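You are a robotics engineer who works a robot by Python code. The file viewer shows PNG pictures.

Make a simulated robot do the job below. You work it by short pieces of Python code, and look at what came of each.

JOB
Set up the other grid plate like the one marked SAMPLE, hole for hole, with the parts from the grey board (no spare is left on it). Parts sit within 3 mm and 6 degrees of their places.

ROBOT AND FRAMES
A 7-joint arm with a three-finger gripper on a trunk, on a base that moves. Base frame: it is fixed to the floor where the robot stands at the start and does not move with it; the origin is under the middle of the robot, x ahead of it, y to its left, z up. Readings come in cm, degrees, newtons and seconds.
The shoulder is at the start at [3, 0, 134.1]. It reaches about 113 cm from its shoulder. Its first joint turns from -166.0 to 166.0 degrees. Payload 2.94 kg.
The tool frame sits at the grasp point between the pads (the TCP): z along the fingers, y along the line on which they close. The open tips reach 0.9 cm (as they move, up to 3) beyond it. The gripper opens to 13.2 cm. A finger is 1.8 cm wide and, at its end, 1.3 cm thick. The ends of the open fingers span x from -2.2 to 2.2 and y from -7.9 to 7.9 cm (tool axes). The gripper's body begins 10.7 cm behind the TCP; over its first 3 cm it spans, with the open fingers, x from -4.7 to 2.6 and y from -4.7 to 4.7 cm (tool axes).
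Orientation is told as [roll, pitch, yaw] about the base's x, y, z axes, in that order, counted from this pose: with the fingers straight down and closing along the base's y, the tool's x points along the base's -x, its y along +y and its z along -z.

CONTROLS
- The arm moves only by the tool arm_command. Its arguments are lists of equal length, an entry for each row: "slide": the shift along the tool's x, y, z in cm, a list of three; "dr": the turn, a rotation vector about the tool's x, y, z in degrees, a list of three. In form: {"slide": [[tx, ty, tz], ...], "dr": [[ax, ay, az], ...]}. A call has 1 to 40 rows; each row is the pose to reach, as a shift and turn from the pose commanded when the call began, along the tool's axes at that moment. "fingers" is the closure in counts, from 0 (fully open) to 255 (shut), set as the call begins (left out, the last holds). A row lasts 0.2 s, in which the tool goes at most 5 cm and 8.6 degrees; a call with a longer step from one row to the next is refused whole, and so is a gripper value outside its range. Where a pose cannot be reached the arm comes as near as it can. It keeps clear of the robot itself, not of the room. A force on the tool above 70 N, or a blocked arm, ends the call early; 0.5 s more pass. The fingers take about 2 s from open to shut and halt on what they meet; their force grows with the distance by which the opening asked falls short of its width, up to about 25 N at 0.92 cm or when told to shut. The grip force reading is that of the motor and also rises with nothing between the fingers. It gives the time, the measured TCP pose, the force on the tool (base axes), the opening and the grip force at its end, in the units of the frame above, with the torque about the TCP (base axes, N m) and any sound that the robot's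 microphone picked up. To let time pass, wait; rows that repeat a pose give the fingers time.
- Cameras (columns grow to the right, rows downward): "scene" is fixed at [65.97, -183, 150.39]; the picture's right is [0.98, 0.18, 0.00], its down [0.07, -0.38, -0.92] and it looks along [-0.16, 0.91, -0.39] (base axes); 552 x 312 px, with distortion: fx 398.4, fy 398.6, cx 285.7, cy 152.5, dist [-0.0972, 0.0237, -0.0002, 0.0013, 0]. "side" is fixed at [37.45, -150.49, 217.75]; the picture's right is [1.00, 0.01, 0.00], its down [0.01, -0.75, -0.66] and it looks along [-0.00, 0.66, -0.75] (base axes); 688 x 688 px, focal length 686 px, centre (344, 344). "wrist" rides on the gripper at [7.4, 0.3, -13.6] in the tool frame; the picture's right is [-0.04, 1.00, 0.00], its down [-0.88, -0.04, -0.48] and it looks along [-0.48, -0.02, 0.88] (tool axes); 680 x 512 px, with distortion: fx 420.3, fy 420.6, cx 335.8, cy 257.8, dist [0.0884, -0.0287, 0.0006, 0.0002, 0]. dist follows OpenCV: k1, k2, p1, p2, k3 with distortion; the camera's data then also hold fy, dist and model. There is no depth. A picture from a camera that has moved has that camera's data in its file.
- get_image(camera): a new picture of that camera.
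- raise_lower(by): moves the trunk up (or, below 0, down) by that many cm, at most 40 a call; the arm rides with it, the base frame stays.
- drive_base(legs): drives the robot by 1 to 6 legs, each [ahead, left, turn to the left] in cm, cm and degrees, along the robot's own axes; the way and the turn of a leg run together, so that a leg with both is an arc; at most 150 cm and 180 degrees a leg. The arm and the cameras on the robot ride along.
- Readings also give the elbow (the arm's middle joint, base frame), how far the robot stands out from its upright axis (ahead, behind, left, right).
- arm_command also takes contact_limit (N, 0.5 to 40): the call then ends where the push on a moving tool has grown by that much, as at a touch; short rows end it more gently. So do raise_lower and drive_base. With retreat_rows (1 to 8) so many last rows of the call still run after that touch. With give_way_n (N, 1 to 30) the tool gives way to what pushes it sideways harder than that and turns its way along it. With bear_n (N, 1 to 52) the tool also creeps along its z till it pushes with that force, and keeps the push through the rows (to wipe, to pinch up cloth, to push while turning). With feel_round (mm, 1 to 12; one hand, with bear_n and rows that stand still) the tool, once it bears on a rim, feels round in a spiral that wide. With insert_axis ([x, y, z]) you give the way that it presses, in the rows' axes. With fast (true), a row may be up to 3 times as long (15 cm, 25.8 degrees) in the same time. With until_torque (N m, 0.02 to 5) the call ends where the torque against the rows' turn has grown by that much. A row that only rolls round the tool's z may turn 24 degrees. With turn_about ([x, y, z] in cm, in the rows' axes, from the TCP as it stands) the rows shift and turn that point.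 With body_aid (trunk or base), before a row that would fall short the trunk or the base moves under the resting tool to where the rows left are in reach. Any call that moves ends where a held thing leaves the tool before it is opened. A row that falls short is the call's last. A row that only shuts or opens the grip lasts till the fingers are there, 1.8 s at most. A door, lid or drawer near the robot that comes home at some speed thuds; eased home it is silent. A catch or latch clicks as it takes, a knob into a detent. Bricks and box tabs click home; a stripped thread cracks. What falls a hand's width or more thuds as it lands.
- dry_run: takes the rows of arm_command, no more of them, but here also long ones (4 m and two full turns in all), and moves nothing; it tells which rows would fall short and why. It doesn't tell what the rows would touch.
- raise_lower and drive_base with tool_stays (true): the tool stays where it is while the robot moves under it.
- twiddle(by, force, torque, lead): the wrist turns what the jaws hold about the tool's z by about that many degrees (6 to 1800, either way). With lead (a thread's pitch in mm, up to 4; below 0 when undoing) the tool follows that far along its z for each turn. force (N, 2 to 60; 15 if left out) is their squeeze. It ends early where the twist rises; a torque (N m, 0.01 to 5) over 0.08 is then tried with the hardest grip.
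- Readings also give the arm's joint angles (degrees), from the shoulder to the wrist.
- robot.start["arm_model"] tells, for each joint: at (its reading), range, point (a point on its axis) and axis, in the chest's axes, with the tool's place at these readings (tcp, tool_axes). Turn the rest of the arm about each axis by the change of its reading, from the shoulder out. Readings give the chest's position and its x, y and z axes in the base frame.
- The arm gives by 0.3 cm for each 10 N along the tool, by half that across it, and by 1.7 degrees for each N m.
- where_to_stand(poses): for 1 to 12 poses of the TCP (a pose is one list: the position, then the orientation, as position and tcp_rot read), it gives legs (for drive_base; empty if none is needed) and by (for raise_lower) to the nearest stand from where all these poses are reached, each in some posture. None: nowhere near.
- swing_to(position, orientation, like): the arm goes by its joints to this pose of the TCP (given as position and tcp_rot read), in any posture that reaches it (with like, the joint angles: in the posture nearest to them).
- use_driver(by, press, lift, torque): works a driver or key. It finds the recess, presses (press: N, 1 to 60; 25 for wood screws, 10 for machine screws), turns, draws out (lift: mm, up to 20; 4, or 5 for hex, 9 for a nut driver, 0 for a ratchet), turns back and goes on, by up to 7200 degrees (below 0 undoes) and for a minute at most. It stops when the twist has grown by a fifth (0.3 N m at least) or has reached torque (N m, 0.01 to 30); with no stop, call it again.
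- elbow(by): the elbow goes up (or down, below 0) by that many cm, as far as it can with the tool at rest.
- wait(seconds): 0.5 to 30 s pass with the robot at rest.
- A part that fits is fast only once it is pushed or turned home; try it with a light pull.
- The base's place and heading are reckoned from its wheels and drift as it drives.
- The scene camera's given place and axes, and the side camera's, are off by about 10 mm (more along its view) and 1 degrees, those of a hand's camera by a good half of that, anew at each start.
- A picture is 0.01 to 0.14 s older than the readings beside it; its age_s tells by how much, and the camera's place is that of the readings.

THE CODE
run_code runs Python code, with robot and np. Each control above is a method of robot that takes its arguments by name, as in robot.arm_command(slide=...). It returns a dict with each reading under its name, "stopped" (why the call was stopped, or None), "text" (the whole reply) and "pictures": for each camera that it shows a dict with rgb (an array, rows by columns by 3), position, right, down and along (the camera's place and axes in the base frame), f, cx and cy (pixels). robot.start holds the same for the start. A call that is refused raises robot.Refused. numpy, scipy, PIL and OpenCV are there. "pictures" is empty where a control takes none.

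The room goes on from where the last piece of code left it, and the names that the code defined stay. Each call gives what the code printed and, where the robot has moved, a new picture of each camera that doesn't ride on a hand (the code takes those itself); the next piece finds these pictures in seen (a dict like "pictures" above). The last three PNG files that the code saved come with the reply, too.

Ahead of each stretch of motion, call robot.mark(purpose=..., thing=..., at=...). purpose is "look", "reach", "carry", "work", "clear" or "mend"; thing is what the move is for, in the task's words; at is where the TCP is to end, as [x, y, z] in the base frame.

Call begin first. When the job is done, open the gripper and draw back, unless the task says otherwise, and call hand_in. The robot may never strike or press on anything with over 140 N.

Request:
begin()

```text
The code runs in /workdir/runs/start0.
time: 0.0
position: [-11.57, -48.85, 122.81]
tcp_rot: [0.1, 0.1, 0.0]
contact_force: [-0.1, 0.8, -0.2]
ft_torque: [0.03, -0.01, 0.01]
opening: 13.2
grip_force: 0.1
joint angles: [106.6, 7.0, 21.2, 103.3, 0.0, 48.5, -106.6]
elbow: [-1.82, -16.26, 174.18]
trunk travel left (down, up): [-40.5, 13.5]
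robot x, y, heading: [-0.24, 0.17, -0.1]
stands out: [27.0, 27.0, 27.0, 57.7]
chest position: [-0.03, -0.3, 134.04]
chest axes: [[1.0, 0.0, 0.0005], [0.0, 1.0, 0.0025], [-0.0005, -0.0025, 1.0]]
at 0 s; pictures: scene, side
```

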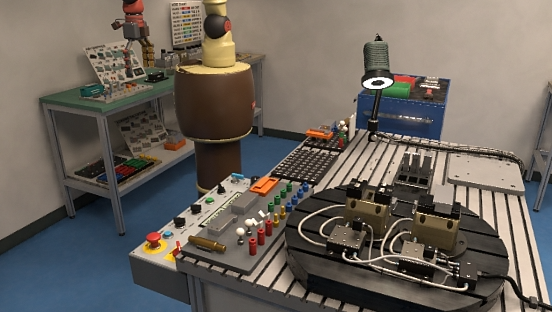

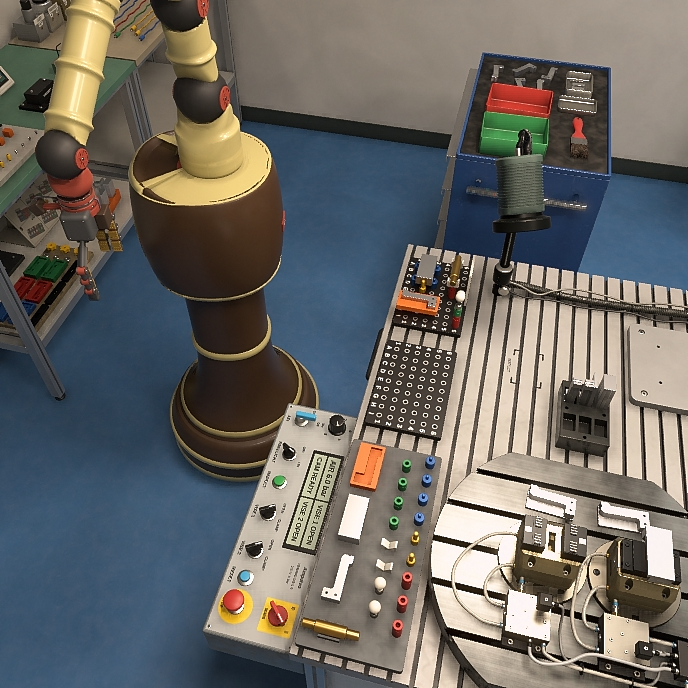

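```python
import cv2, json
from PIL import Image
print(robot.start.keys())
print(robot.start['arm_model'])
for k,p in robot.start['pictures'].items():
    print(k,{a:b for a,b in p.items() if a!='rgb'})
def crop(im,box,s,name):
    x0,y0,x1,y1=box
    c=Image.fromarray(im[y0:y1,x0:x1]).resize(((x1-x0)*s,(y1-y0)*s),Image.BICUBIC)
    c.save(name)
side=robot.get_image(camera='side')['pictures']['side']
sc=robot.get_image(camera='scene')['pictures']['scene']
crop(side['rgb'],(355,235,495,445),6,'a.png')
crop(side['rgb'],(280,430,460,680),5,'b.png')
crop(sc['rgb'],(170,110,370,290),6,'c.png')
```

```text
dict_keys(['stopped', 'text', 'time', 'position', 'tcp_rot', 'contact_force', 'ft_torque', 'opening', 'grip_force', 'joint angles', 'elbow', 'trunk travel left (down, up)', 'robot x, y, heading', 'stands out', 'chest position', 'chest axes', 'pictures', 'arm_model'])
{'at': [106.59, 6.98, 21.17, 103.28, 0.03, 48.49, -106.61], 'range': [[-164.0, 164.0], [-84.0, 118.0], [-26.0, 95.0], [2.0, 147.0], [-164.0, 164.0], [-115.0, 115.0], [-172.0, 172.0]], 'point': [[3.06, 0.29, -17.7], [3.07, 0.33, 0.1], [2.3, -2.22, 22.31], [-1.75, -15.79, 40.1], [-5.37, -27.94, 34.5], [-11.38, -48.15, 15.98], [-11.39, -48.18, 8.98]], 'axis': [[-0.0005, -0.0025, -1.0], [0.9584, -0.2856, 0.0002], [0.9584, -0.2856, 0.0002], [0.9584, -0.2856, 0.0002], [-0.2144, -0.7202, -0.6598], [0.9583, -0.2859, 0.0006], [-0.0006, -0.004, -1.0]], 'slides': [False, False, False, False, False, False, False], 'tcp': [-11.4, -48.26, -10.82], 'tool_axes': [[-1.0, -0.0001, 0.0006], [-0.0001, 1.0, -0.004], [-0.0006, -0.004, -1.0]]}
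scene {'position': array([  65.97, -183.  ,  150.39]), 'right': array([0.9842, 0.1772, 0.    ]), 'down': array([ 0.0685, -0.3801, -0.9224]), 'along': array([-0.1635,  0.9078, -0.3862]), 'f': 398.4, 'cx': 285.7, 'cy': 152.5, 'fy': 398.6, 'dist': array([-0.0972,  0.0237, -0.0002,  0.0013,  0.    ]), 'model': 'radial', 'age_s': 0.046}
wrist {'position': array([-18.93, -48.48, 136.46]), 'right': array([4.180e-02, 9.992e-01, 5.000e-04]), 'down': array([ 0.8786, -0.037 ,  0.4761]), 'along': array([ 0.4757, -0.0194, -0.8793]), 'f': 420.3, 'cx': 335.8, 'cy': 257.8, 'fy': 420.6, 'dist': array([ 0.0884, -0.0287,  0.0006,  0.0002,  0.    ]), 'model': 'radial', 'age_s': 0.029}
side {'position': array([  37.45, -150.49,  217.75]), 'right': array([1.    , 0.0074, 0.    ]), 'down': array([ 0.0056, -0.753 , -0.658 ]), 'along': array([-0.0048,  0.658 , -0.753 ]), 'f': 686.2, 'cx': 344.0, 'cy': 344.0, 'age_s': 0.022}
at 0 s; pictures: a.png, b.png, c.png
```

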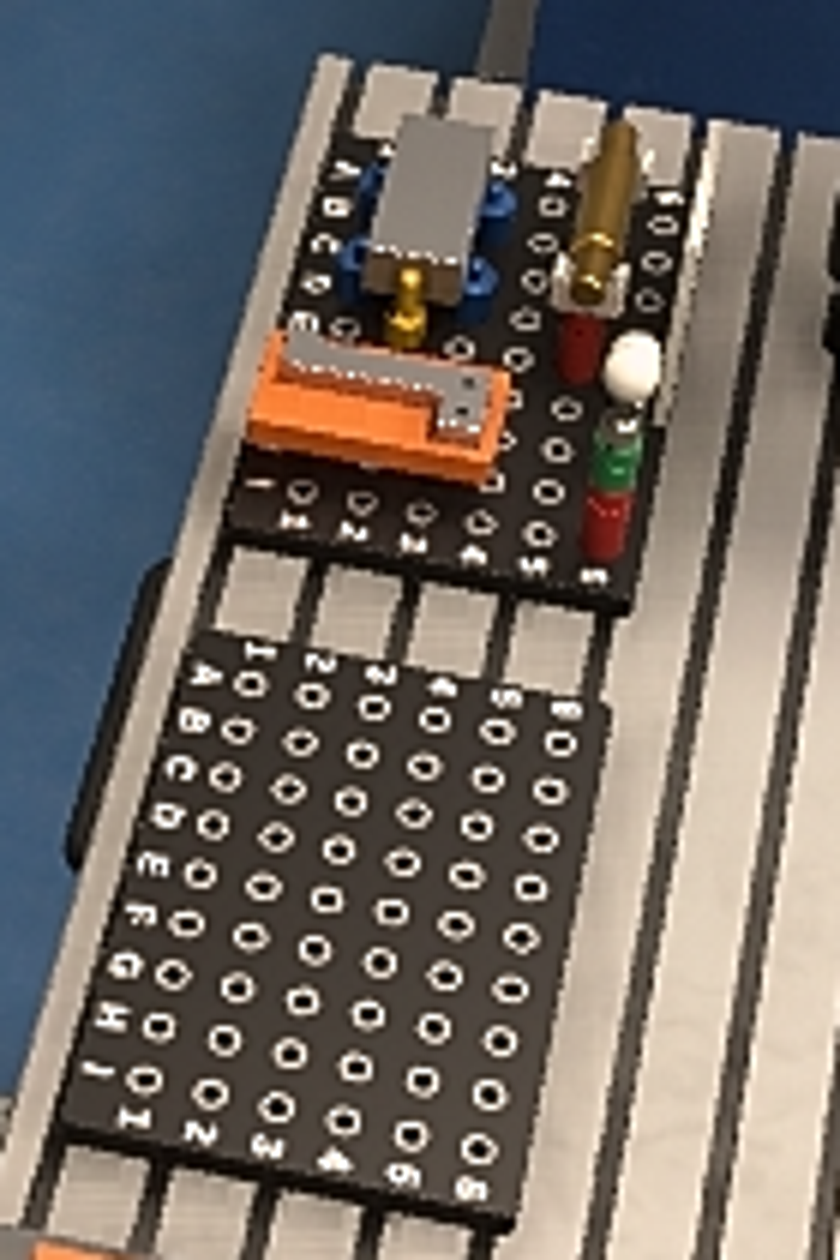

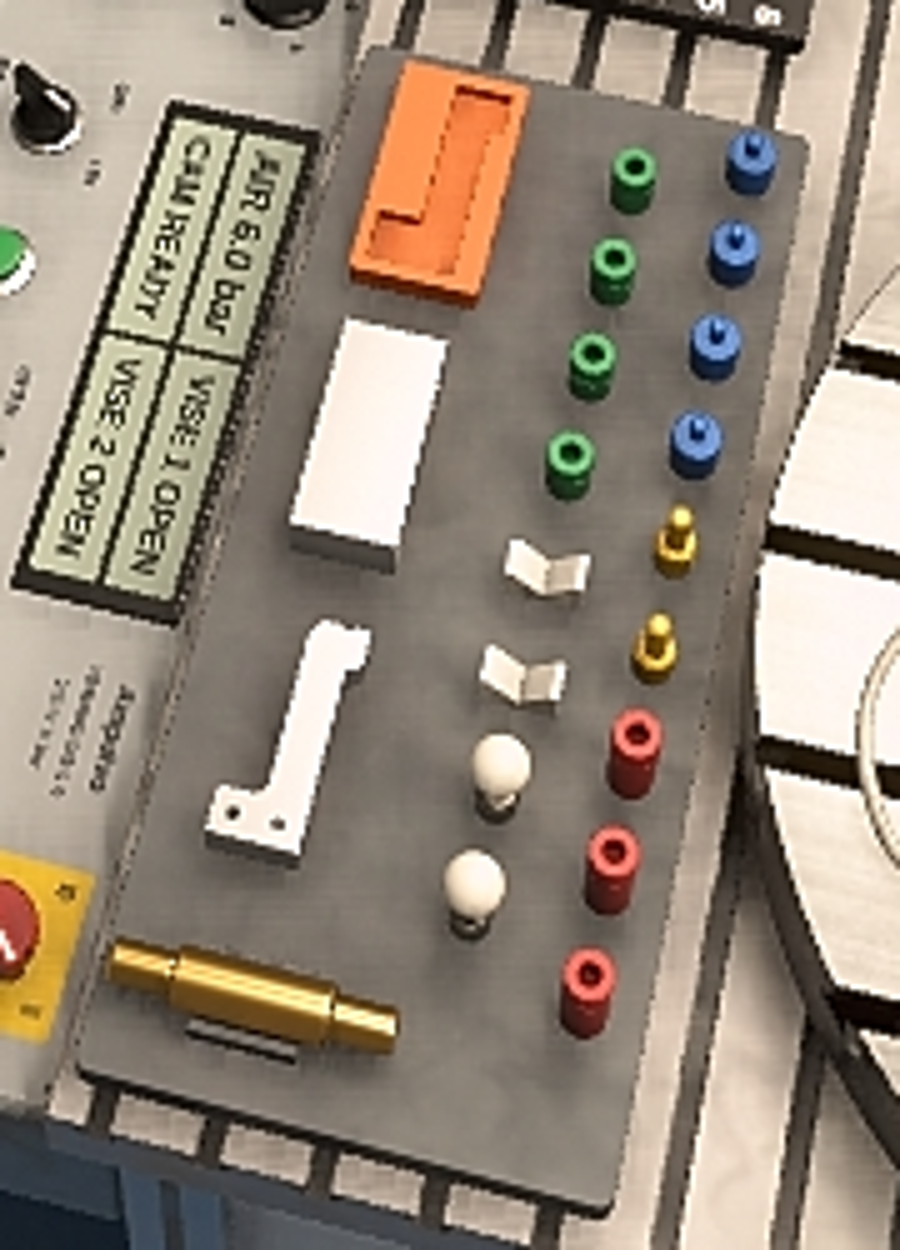

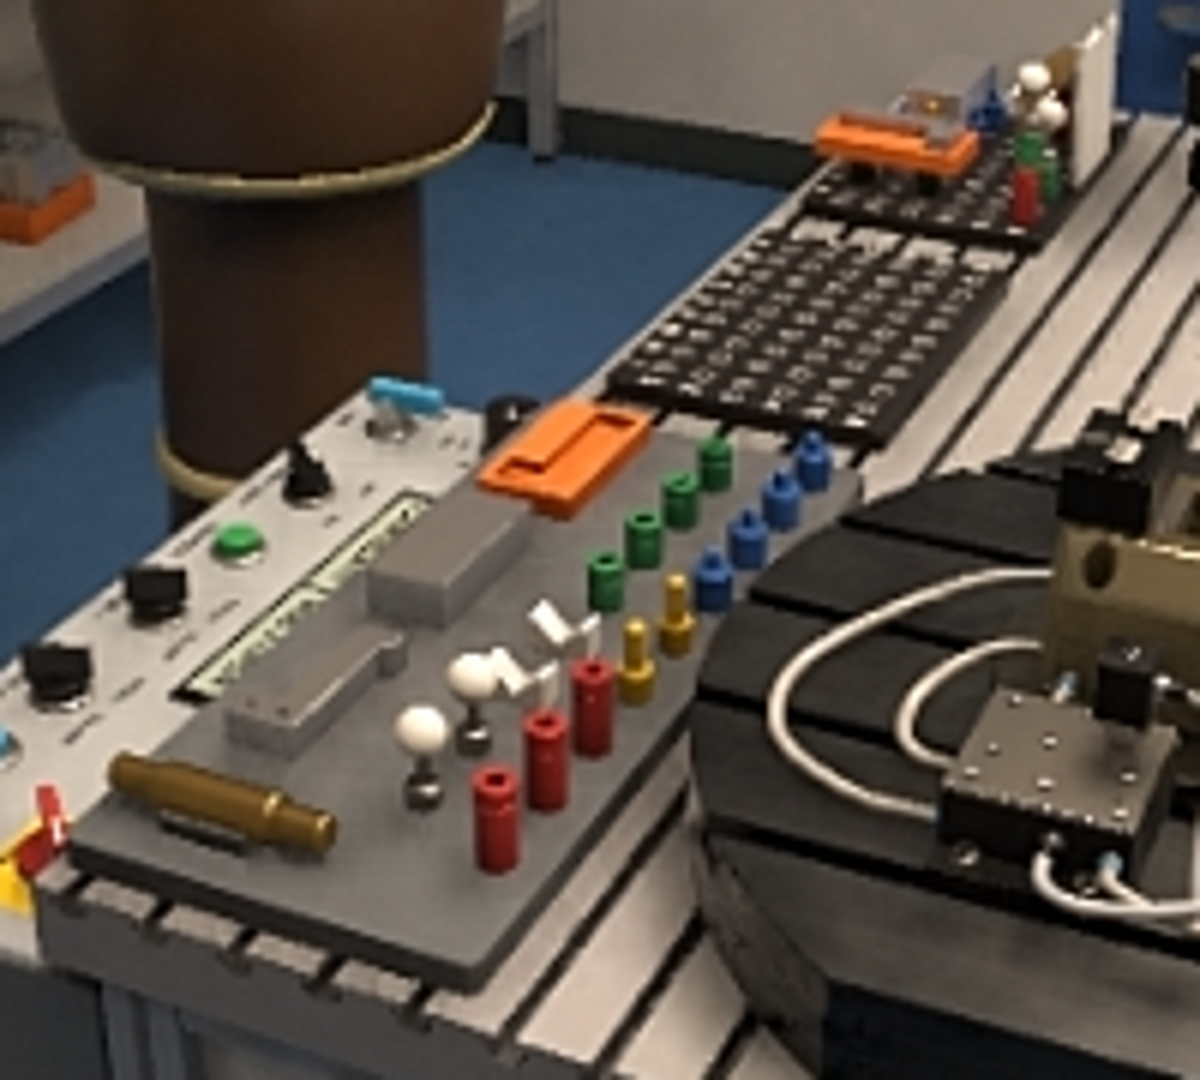

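```python
def K(p): return np.array([[p['f'],0,p['cx']],[0,p.get('fy',p['f']),p['cy']],[0,0,1.]])
def D(p): return np.array(p.get('dist',np.zeros(5)),float)
def Rc(p):
    M=np.array([p['right'],p['down'],p['along']],float).T
    U,_,V=np.linalg.svd(M); return U@V
def ray(p,uv):
    n=cv2.undistortPoints(np.array(uv,float).reshape(-1,1,2),K(p),D(p)).reshape(-1,2)
    d=(Rc(p)@np.c_[n,np.ones(len(n))].T).T
    return d/np.linalg.norm(d,axis=1,keepdims=True)
def proj(p,X):
    X=np.array(X,float).reshape(-1,3)
    c=(X-p['position'])@Rc(p)
    return cv2.projectPoints(c,np.zeros(3),np.zeros(3),K(p),D(p))[0].reshape(-1,2)
def tri(obs):
    A=np.zeros((3,3));b=np.zeros(3)
    for p,uv in obs:
        d=ray(p,uv)[0];M=np.eye(3)-np.outer(d,d);A+=M;b+=M@p['position']
    X=np.linalg.solve(A,b)
    return X,[np.round(proj(p,X)[0]-uv,1) for p,uv in obs]
def onz(p,uv,z):
    d=ray(p,uv);t=(z-p['position'][2])/d[:,2]
    return p['position']+d*t[:,None]
np.set_printoptions(precision=2,suppress=True,linewidth=160)
def sa(x,y): return (355+x/6-.5,235+y/6-.5)
def sb(x,y): return (280+x/5-.5,430+y/5-.5)
def scc(x,y): return (170+x/6-.5,110+y/6-.5)
pts={'ball1':(sb(474,880),scc(422,730)),'ball2':(sb(501,763),scc(474,678)),'red1top':(sb(590,973),scc(497,777)),'red3top':(sb(638,733),scc(592,668)),
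'green1top':(sb(634,167),scc(716,443)),'boardcorner':(sb(612,1205),scc(475,970)),'boardc2':(sb(78,1065),scc(68,845)),'plate corner':(sa(515,1215),scc(880,435)),'platec2':(sa(62,1122),scc(608,380)),
'sballs':(sa(632,360),scc(1033,77)),'lamp':((521,222),(377,83)),'lamptop':((524,135),(377,36)),'lampbase':((501,290),(373,138))}
for k,(a,b) in pts.items(): print(k,*tri([(side,a),(sc,b)]))
crop(side['rgb'],(385,240,485,345),10,'a.png')
crop(sc['rgb'],(290,105,365,160),14,'c.png')
Image.fromarray(robot.get_image(camera='wrist')['pictures']['wrist']['rgb']).save('w.png')
```

```text
ball1 [  41.76 -106.14   96.87] [array([-3.8,  2.1]), array([ 3.1, -1. ])]
ball2 [  42.79 -101.92   96.76] [array([-3.9,  2.1]), array([ 3.1, -1. ])]
red1top [  45.68 -109.46   97.4 ] [array([-3.7,  2. ]), array([ 3., -1.])]
red3top [  47.64 -100.99   97.26] [array([-4.3,  2.1]), array([ 3.4, -1.1])]
green1top [ 48.74 -76.44  95.4 ] [array([-4.6,  2. ]), array([ 3.2, -1. ])]
boardcorner [  46.37 -115.82   93.43] [array([-3.8,  2.2]), array([ 3.3, -1.1])]
boardc2 [  28.17 -111.16   92.92] [array([-2.5,  1.7]), array([ 2.1, -0.7])]
plate corner [ 56.49 -68.25  92.54] [array([-5.5,  2.2]), array([ 3.7, -1.2])]
platec2 [ 40.47 -64.19  92.44] [array([-4.2,  1.9]), array([ 2.9, -0.9])]
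sballs [ 62.72 -34.34 102.13] [array([-6.1,  2.3]), array([ 3.7, -1.3])]
lamp [ 75.68 -24.9  116.27] [array([-7.9,  2.8]), array([ 4.5, -1.8])]
lamptop [ 74.57 -15.87 133.33] [array([-7.9,  3.1]), array([ 4.2, -1.8])]
lampbase [ 75.84 -22.51  92.16] [array([-5.9,  2.1]), array([ 3.6, -1.3])]
at 0 s; pictures: a.png, c.png, w.png
```

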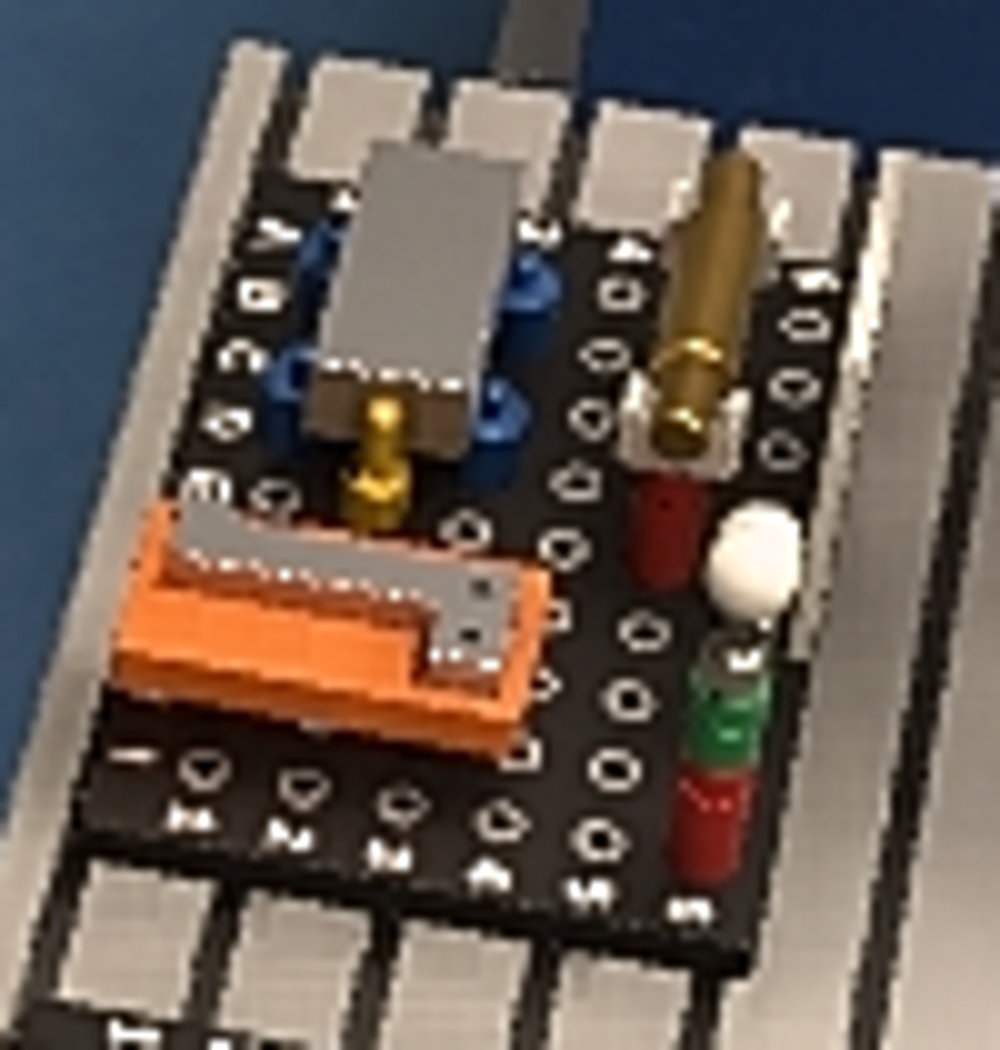

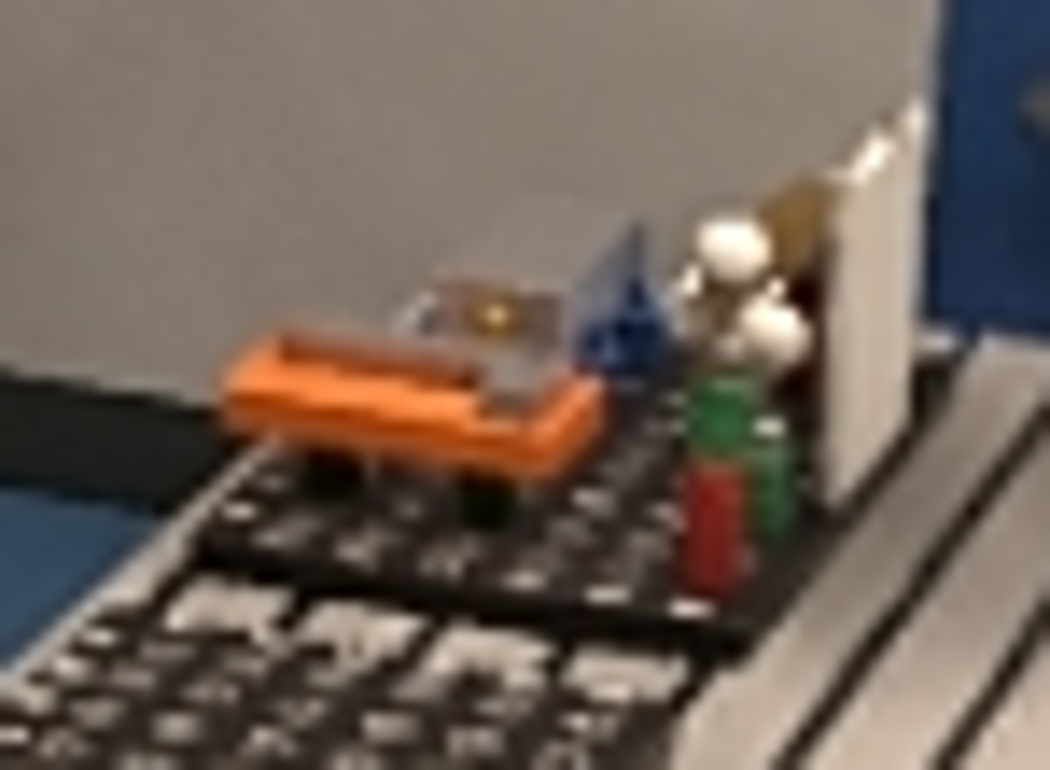

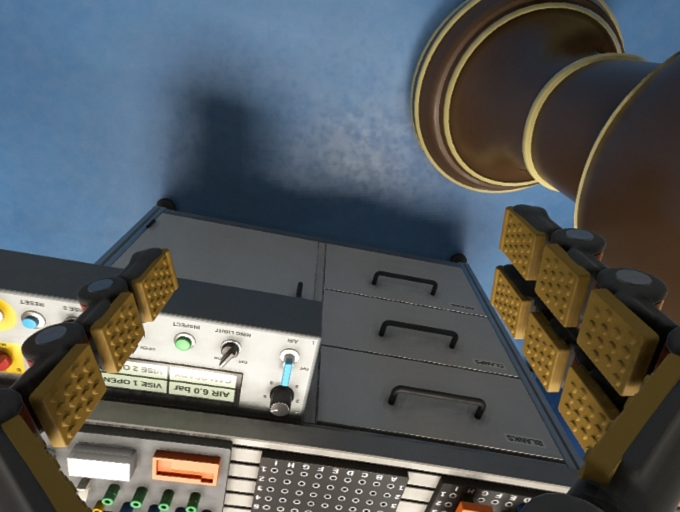

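```python
pts={'console far outer':((289,404),(232,174)),'console near outer':((205,628),(129,255)),'estop':((233,601),(153,237)),'air lever':((306,415),(238,176)),'knob':((338,422),(255,178)),
'greentable corner':((137,62),(186,70))}
for k,(a,b) in pts.items(): print(k,*tri([(side,a),(sc,b)]))
print(onz(side,[(60,397),(240,122),(110,290)],0))
print(onz(sc,[(121,233),(70,215),(260,135)],0))
w0=robot.start['pictures']['wrist']
print(onz(w0,[(165,203),(458,258)],0))
print(onz(side,[(408,246),(290,655),(370,370)],91.5))
poses=[[45,-110,95,0,0,-14],[30,-108,95,0,0,76],[55,-45,93,0,0,-14],[42,-62,93,0,0,-14],[45,-25,115,0,0,-14]]
print(robot.where_to_stand(poses=poses)['text'])
```

```text
console far outer [ 23.1  -54.55  85.78] [array([-2.6,  1.3]), array([ 1.7, -0.5])]
console near outer [  10.45 -106.39   85.36] [array([-3.1,  2.3]), array([ 2.5, -0.8])]
estop [  15.91 -102.58   89.21] [array([-2.2,  1.5]), array([ 1.8, -0.5])]
air lever [ 27.16 -59.14  87.62] [array([-3.7,  1.8]), array([ 2.5, -0.8])]
knob [ 34.42 -62.04  88.95] [array([-4.5,  2.2]), array([ 3.1, -1. ])]
greentable corner [-41.39  72.   101.78] [array([-19.3,  13.3]), array([10.7, -5.1])]
[[-75.85  11.17   0.  ]
 [-26.33 212.53   0.  ]
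 [-70.08  71.45   0.  ]]
[[ -81.5    13.75    0.  ]
 [-131.44   26.73    0.  ]
 [ -34.1   214.22    0.  ]]
[[  31.26 -108.67    0.  ]
 [  56.85   -6.73    0.  ]]
[[  54.24   -3.71   91.5 ]
 [  27.72 -112.52   91.5 ]
 [  42.85  -48.29   91.5 ]]
legs: [[7.5, -52.5, 0.0]]
by: 0.0
at 0 s; pictures: scene, side
```

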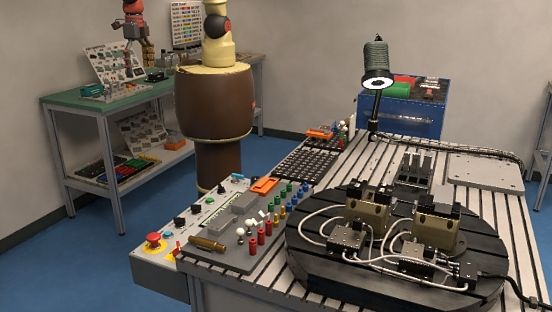

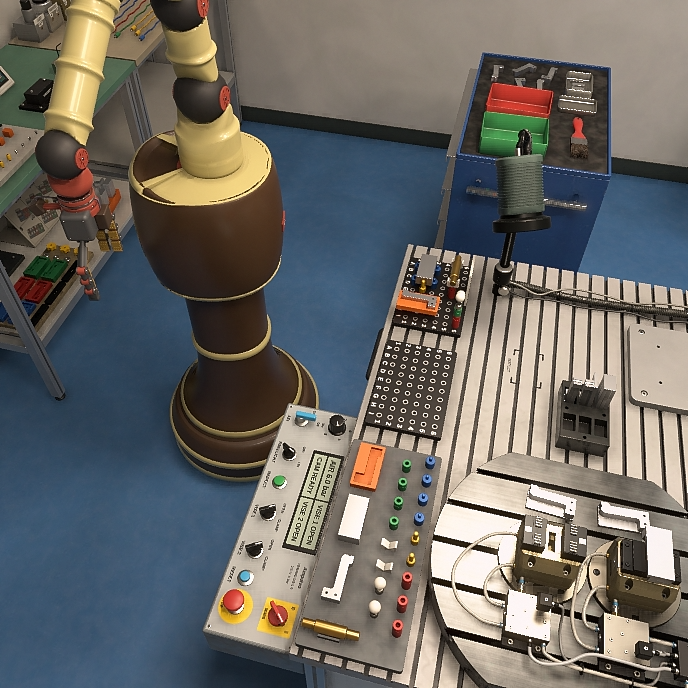

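```python
from scipy.spatial.transform import Rotation as Rot, Slerp
R0=np.diag([-1.,1,-1])
def Rof(rpy): return Rot.from_euler('xyz',rpy,degrees=True).as_matrix()@R0
def rpyof(R): return Rot.from_matrix(R@R0).as_euler('xyz',degrees=True)
S={'last':robot.start}
def upd(r):
    S['last']=r; return r
def brief(r):
    print('t',r['time'],'pos',r['position'],'rot',r['tcp_rot'],'F',r['contact_force'],'T',r['ft_torque'],'open',r['opening'],'grip',r['grip_force'],'stop',r['stopped'])
robot.mark(purpose='reach',thing='stand in front of the grid plates and the grey board',at=[-24.6,-111,122.8])
r=upd(robot.drive_base(legs=[[-13,-62,0]]))
print(r['text'])
```

```text
time: 5.1
position: [-25.57, -109.89, 122.84]
tcp_rot: [0.1, 0.0, -0.8]
contact_force: [1.2, 0.2, 0.6]
ft_torque: [0.02, -0.02, -0.02]
opening: 13.2
grip_force: 0.0
joint angles: [106.6, 6.9, 21.1, 103.3, 0.1, 48.6, -106.7]
elbow: [-15.46, -77.42, 173.9]
trunk travel left (down, up): [-40.5, 13.5]
robot x, y, heading: [-13.32, -61.07, -0.8]
stands out: [27.0, 27.0, 27.0, 57.6]
chest position: [-13.49, -61.55, 134.04]
chest axes: [[0.9999, -0.0149, 0.0003], [0.0149, 0.9999, 0.0021], [-0.0004, -0.0021, 1.0]]
at 5 s; pictures: scene, side
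```

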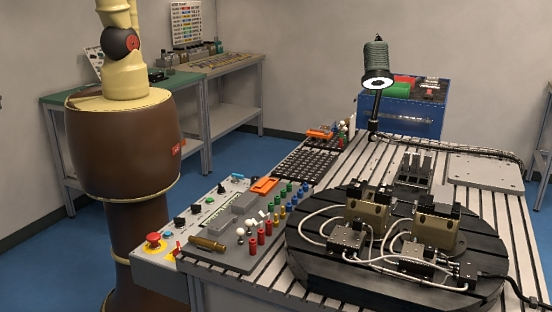

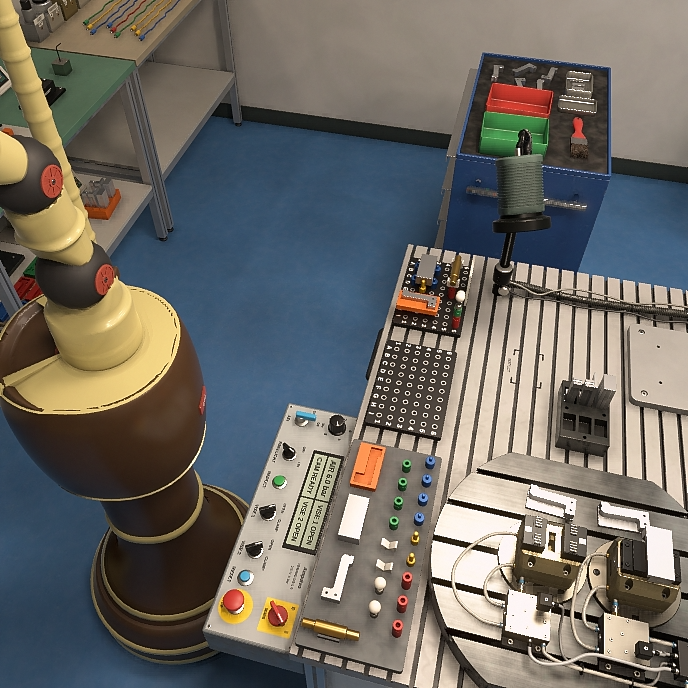

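```python
import pickle
from scipy.interpolate import CubicSpline
def meas(r=None):
    r=r or S['last']; return np.array(r['position'],float),Rof(r['tcp_rot'])
S['cmd']=meas()
def plan(wps,vmax=4.6,wmax=8.0,acc=1.6,blend=3.0,start=None,vend=None):
    """wps: list of (pos,R); polyline with rounded corners; returns list of (pos,R) rows"""
    p0,Ra=start or S['cmd']
    P=[np.array(p0,float)]+[np.array(w[0],float) for w in wps]; Rs=[Ra]+[w[1] for w in wps]
    L=[max(np.linalg.norm(P[i+1]-P[i]),np.degrees(Rot.from_matrix(Rs[i].T@Rs[i+1]).magnitude())*vmax/wmax,1e-4) for i in range(len(wps))]
    s=np.r_[0,np.cumsum(L)]
    sl=Slerp(s,Rot.from_matrix(np.array(Rs)))
    P=np.array(P)
    def lin(t): return np.array([np.interp(t,s,P[:,k]) for k in range(3)])
    def pos(t):
        for i in range(1,len(s)-1):
            bl=blend[i-1] if np.ndim(blend) else blend
            b=min(bl,L[i-1]/2,L[i]/2)
            if b>0 and abs(t-s[i])<b:
                u=(t-s[i]+b)/(2*b)
                return (1-u)**2*lin(s[i]-b)+2*u*(1-u)*P[i]+u*u*lin(s[i]+b)
        return lin(t)
    T=s[-1]
    v=min(vmax,np.sqrt(T*acc)); ta=v/acc; tt=2*ta+(T-v*ta)/v
    n=int(np.ceil(tt-1e-9)); n=max(n,1); out=[]
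    for k in range(1,n+1):
        t=tt*k/n
        d=.5*acc*t*t if t<ta else (T-.5*acc*(tt-t)**2 if t>tt-ta else .5*v*ta+v*(t-ta))
        d=min(max(d,0),T)
        out.append((pos(d),sl([d]).as_matrix()[0]))
    return out
def torows(rows,start=None):
    p0,Ra=start or S['cmd']
    return [list(map(float,Ra.T@(p-p0))) for p,R in rows],[list(map(float,np.degrees(Rot.from_matrix(Ra.T@R).as_rotvec()))) for p,R in rows]
def run(rows,quiet=False,**kw):
    while rows:
        part,rows=rows[:40],rows[40:]
        sl,dr=torows(part)
        r=upd(robot.arm_command(slide=sl,dr=dr,**kw))
        S['cmd']=part[-1]
        if r['stopped'] or 'bear_n' in kw or 'give_way_n' in kw:
            S['cmd']=meas(r); break
    if not quiet: brief(r)
    return r
def go(wps,pk={},**kw): return run(plan(wps,**pk),**kw)
def dry(wps,pk={}):
    sl,dr=torows(plan(wps,**pk)); return robot.dry_run(slide=sl[:40],dr=dr[:40])['text']
PICS={}
def snap(name,scale=2):
    p=robot.get_image(camera='wrist')['pictures']['wrist']
    p=dict(p); p['tcp']=meas(); p['opening']=S['last']['opening']
    PICS[name]=p
    Image.fromarray(p['rgb'][::-1,::-1]).resize((680*scale,512*scale),Image.BICUBIC).save(name+'.png')
    pickle.dump(PICS,open('pics.pkl','wb'))
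    return p
Rt=Rof([0,0,-15])
wps=[([5,-112,121],Rof([0,0,-7])),([37,-92,112],Rt)]
print(dry(wps,dict(blend=15)))
robot.mark(purpose='look',thing='parts on the grey board, on the way to the SAMPLE plate',at=[37,-92,112])
r=go(wps,dict(blend=15)); print(r['text'])
p=snap('board0')
```

```text
every row is in reach
t 9.9 pos [36.86, -91.95, 112.09] rot [-0.1, 0.0, -15.3] F [-0.3, 0.2, 0.1] T [-0.01, -0.01, -0.02] open 13.2 grip 0.0 stop None
time: 9.9
position: [36.86, -91.95, 112.09]
tcp_rot: [-0.1, 0.0, -15.3]
contact_force: [-0.3, 0.2, 0.1]
ft_torque: [-0.01, -0.01, -0.02]
opening: 13.2
grip_force: 0.0
joint angles: [32.2, 18.8, 26.2, 94.9, 0.0, 39.8, -17.8]
elbow: [11.15, -75.56, 168.06]
joints allow a turn about the tool's z of: [190.0, -150.0]
trunk travel left (down, up): [-40.5, 13.5]
robot x, y, heading: [-13.31, -61.05, -0.8]
stands out: [57.4, 27.0, 27.0, 38.6]
chest position: [-12.98, -61.36, 134.07]
chest axes: [[0.9999, -0.0148, -0.004], [0.0149, 0.9999, 0.0013], [0.004, -0.0014, 1.0]]
at 10 s; pictures: scene, side, board0.png
```

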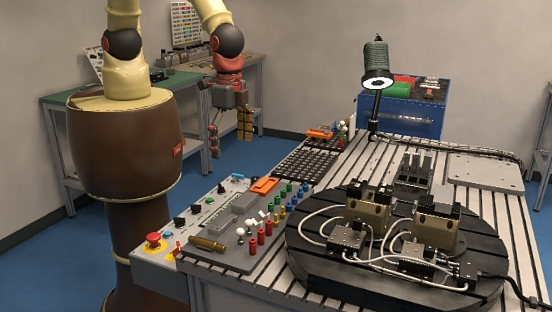

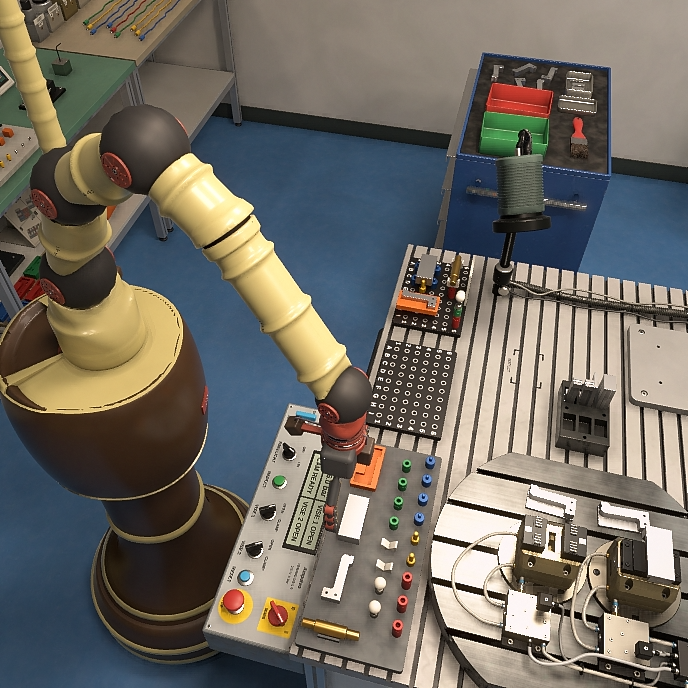

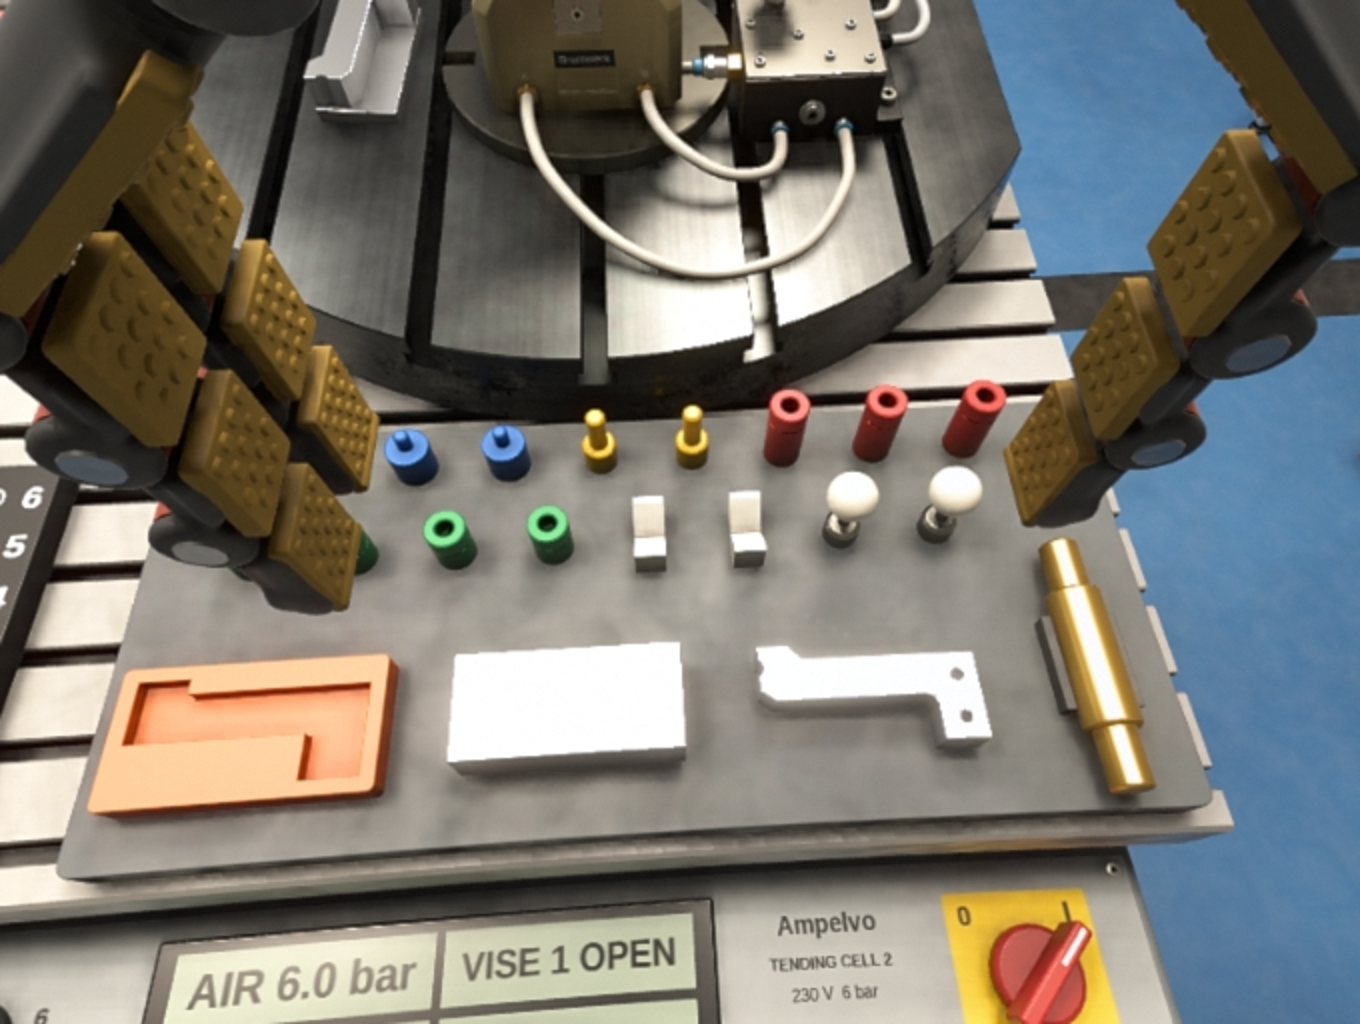

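```python
robot.mark(purpose='look',thing='the empty grid plate, on the way to the SAMPLE plate',at=[47,-56,107])
r=go([([47,-56,107],Rof([0,0,-17]))])
p=snap('plate0')
```

```text
t 12.7 pos [47.02, -55.49, 106.94] rot [-0.3, 0.0, -17.0] F [-0.7, 0.3, 0.0] T [-0.02, 0.01, 0.03] open 13.2 grip 0.0 stop None
at 13 s; pictures: scene, side, plate0.png
```

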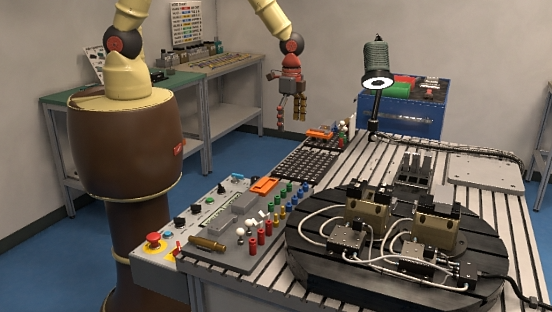

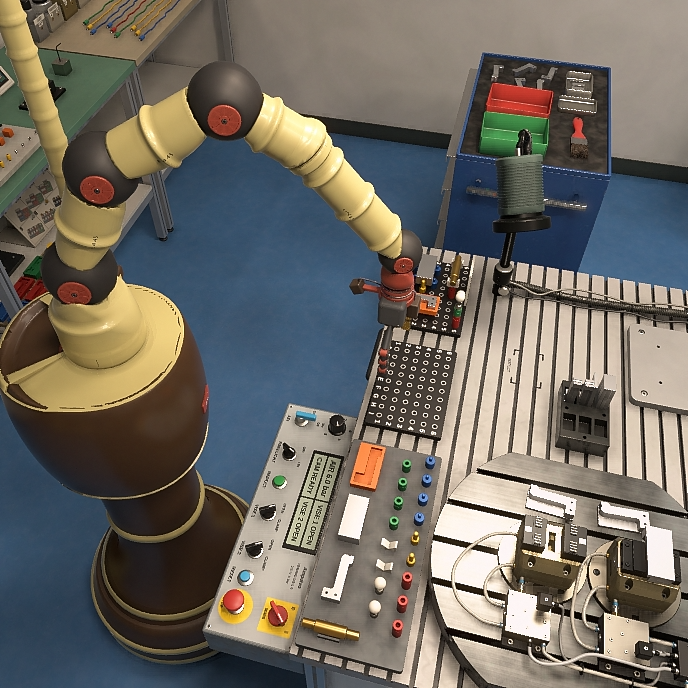

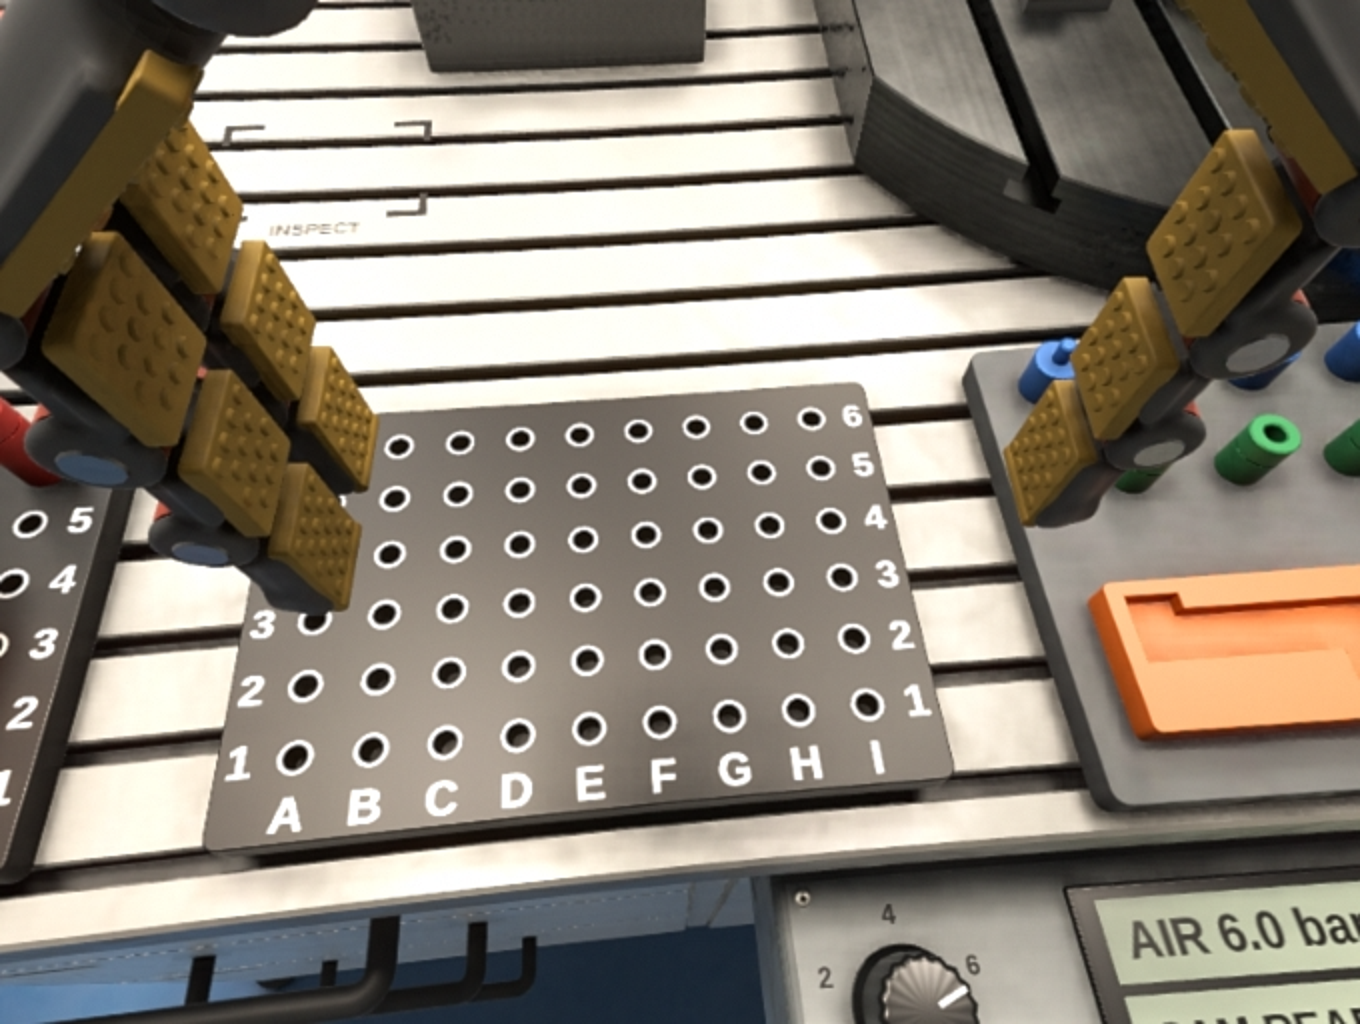

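```python
from scipy.optimize import least_squares
from scipy.ndimage import map_coordinates
g=robot.get_image(camera='wrist'); print(g['text'], g.keys())
def fv(x,y,s=2): return (679-((x+.5)/s-.5),511-((y+.5)/s-.5))   # from flipped, enlarged view to raw pixel
def pnp(p,X,uv):
    ok,rv,tv=cv2.solvePnP(np.array(X,float),np.array(uv,float),K(p),D(p),flags=cv2.SOLVEPNP_IPPE if len(X)>=4 else 0)
    rv,tv=cv2.solvePnPRefineLM(np.array(X,float),np.array(uv,float),K(p),D(p),rv,tv)
    R=cv2.Rodrigues(rv)[0]
    q=dict(p); q['position']=(-R.T@tv).ravel(); q['right'],q['down'],q['along']=R[0],R[1],R[2]
    return q
PITCH=2.5
def hole(n): # plate frame: u along numbers, v to the left (A highest); origin A1
    return np.array([(int(n[1])-1)*PITCH,-'ABCDEFGHI'.index(n[0])*PITCH,0.])
ALL=[a+str(b) for a in 'ABCDEFGHI' for b in range(1,7)]
def ringfit(q,X0,rad=0.47):
    """centre of the white ring near plate point X0 (q is the camera in plate frame); returns offset, quality"""
    gimg=q['rgb'].astype(float).mean(2)
    th=np.linspace(0,2*np.pi,36,endpoint=False); rr=np.linspace(rad-0.25,rad+0.25,26)
    c=np.array(X0,float)
    for it in range(3):
        P=c+np.stack([np.cos(th)[:,None]*rr,np.sin(th)[:,None]*rr,0*th[:,None]*rr],-1).reshape(-1,3)
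        uv=proj(q,P); I=map_coordinates(gimg,[uv[:,1],uv[:,0]],order=1).reshape(len(th),-1)
        w=np.clip(I-(I.max(1,keepdims=True)*.5+I[:,-3:].mean(1,keepdims=True)*.5),0,None)**1
        ok=w.sum(1)>1e-6
        if ok.sum()<30: return c,9,0
        rm=(w*rr).sum(1)[ok]/w.sum(1)[ok]
        A=np.c_[np.cos(th),np.sin(th),np.ones(len(th))][ok]
        s,*_=np.linalg.lstsq(A,rm,rcond=None); res=np.std(A@s-rm)
        c=c+[s[0],s[1],0]
    return c,res,s[2]
def gridfit(p,q,names=ALL,thr=0.02,verbose=True):
    for it in range(3):
        X=[];uv=[];nm=[];rs=[]
        for n in names:
            u=proj(q,hole(n))[0]
            if not(12<u[0]<668 and 12<u[1]<500): continue
            c,res,rad=ringfit(q,hole(n))
            if res<thr and np.linalg.norm(c-hole(n))<(0.3 if it==0 else 0.08) and 0.4<rad<0.56:
                X.append(hole(n));uv.append(proj(q,c)[0]);nm.append(n);rs.append(rad)
        q=pnp(p,X,uv)
    e=proj(q,X)-np.array(uv)
    if verbose: print(len(X),'rings, rms px',np.sqrt((e**2).mean()),'rad',np.mean(rs))
    return q,nm,np.array(uv)
p=PICS['plate0']
q=pnp(p,[hole(n) for n in ['A1','I1','I6','B6']],[fv(294,758),fv(867,704),fv(811,418),fv(398,446)])
q,nm,uv=gridfit(p,q)
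def platepose(p,q):
    R=Rc(p)@Rc(q).T; t=p['position']-R@q['position']; return R,t
R,t=platepose(p,q); print(t,Rot.from_matrix(R).as_euler('xyz',degrees=True),q['position'])
GR={'plate0':('T',q,nm,uv)}
for k in ['board0','plate0']:
    p=PICS[k];P,Rr=p['tcp']; print(Rr.T@(p['position']-P),(Rr.T@Rc(p)).T.round(4).tolist())
```

```text
taken dict_keys(['stopped', 'text', 'taken', 'pictures'])
50 rings, rms px 0.02675092757229234 rad 0.5135190007062391
[ 50.6  -42.74  90.58] [  0.28   0.23 -14.3 ] [ -7.8 -12.5  30.1]
[  7.4    0.44 -13.63] [[-0.0422, 0.9991, -0.0015], [-0.8778, -0.0378, -0.4775], [-0.4771, -0.0188, 0.8787]]
[  7.38   0.17 -13.71] [[-0.0426, 0.9991, -0.0004], [-0.8783, -0.0376, -0.4766], [-0.4761, -0.0199, 0.8791]]
at 13 s; pictures: none, as the robot has not moved
```

```python
print(g['taken'])
for i in range(3):
    p2=robot.get_image(camera='wrist')['pictures']['wrist']
    q2,_,_=gridfit(p2,q)
    print(p2['position'],p2['along'].round(4).tolist(),p2['age_s'],q2['position'].round(3).tolist())
print(PICS['plate0']['position'],PICS['plate0']['along'].tolist(),q['position'].round(3).tolist(),PICS['plate0']['age_s'])
w0=robot.start['pictures']['wrist'];P,Rr=meas(robot.start); print(Rr.T@(w0['position']-P),(Rr.T@Rc(w0)).T.round(4).tolist())
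```

```text
50 rings, rms px 0.026075311308102218 rad 0.5133191812869755
[ 40.03 -53.1  120.65] [0.4481, -0.1627, -0.8791] 0.044 [-7.801, -12.503, 30.096]
50 rings, rms px 0.026151259460954847 rad 0.5133171758150488
[ 40.03 -53.1  120.65] [0.4481, -0.1627, -0.8791] 0.044 [-7.801, -12.504, 30.096]
50 rings, rms px 0.02613866709564649 rad 0.513337900036759
[ 40.03 -53.1  120.65] [0.4481, -0.1627, -0.8791] 0.044 [-7.801, -12.503, 30.096]
[ 40.03 -53.1  120.65] [0.4481, -0.1627, -0.8791] [-7.802, -12.504, 30.095] 0.044
[  7.38   0.39 -13.64] [[-0.0418, 0.9991, 0.0011], [-0.8778, -0.0362, -0.4777], [-0.4773, -0.021, 0.8785]]
at 13 s; pictures: none, as the robot has not moved
```

```python
robot.mark(purpose='look',thing='the SAMPLE plate',at=[54,-24,107])
r=go([([54,-24,107],Rof([0,0,-14.3]))])
p=snap('samp0')
```

```text
t 15.9 pos [53.97, -24.05, 107.19] rot [0.1, -0.1, -14.5] F [-0.2, 0.4, -1.0] T [-0.02, 0.0, 0.0] open 13.2 grip 0.0 stop None
at 16 s; pictures: scene, side, samp0.png
```

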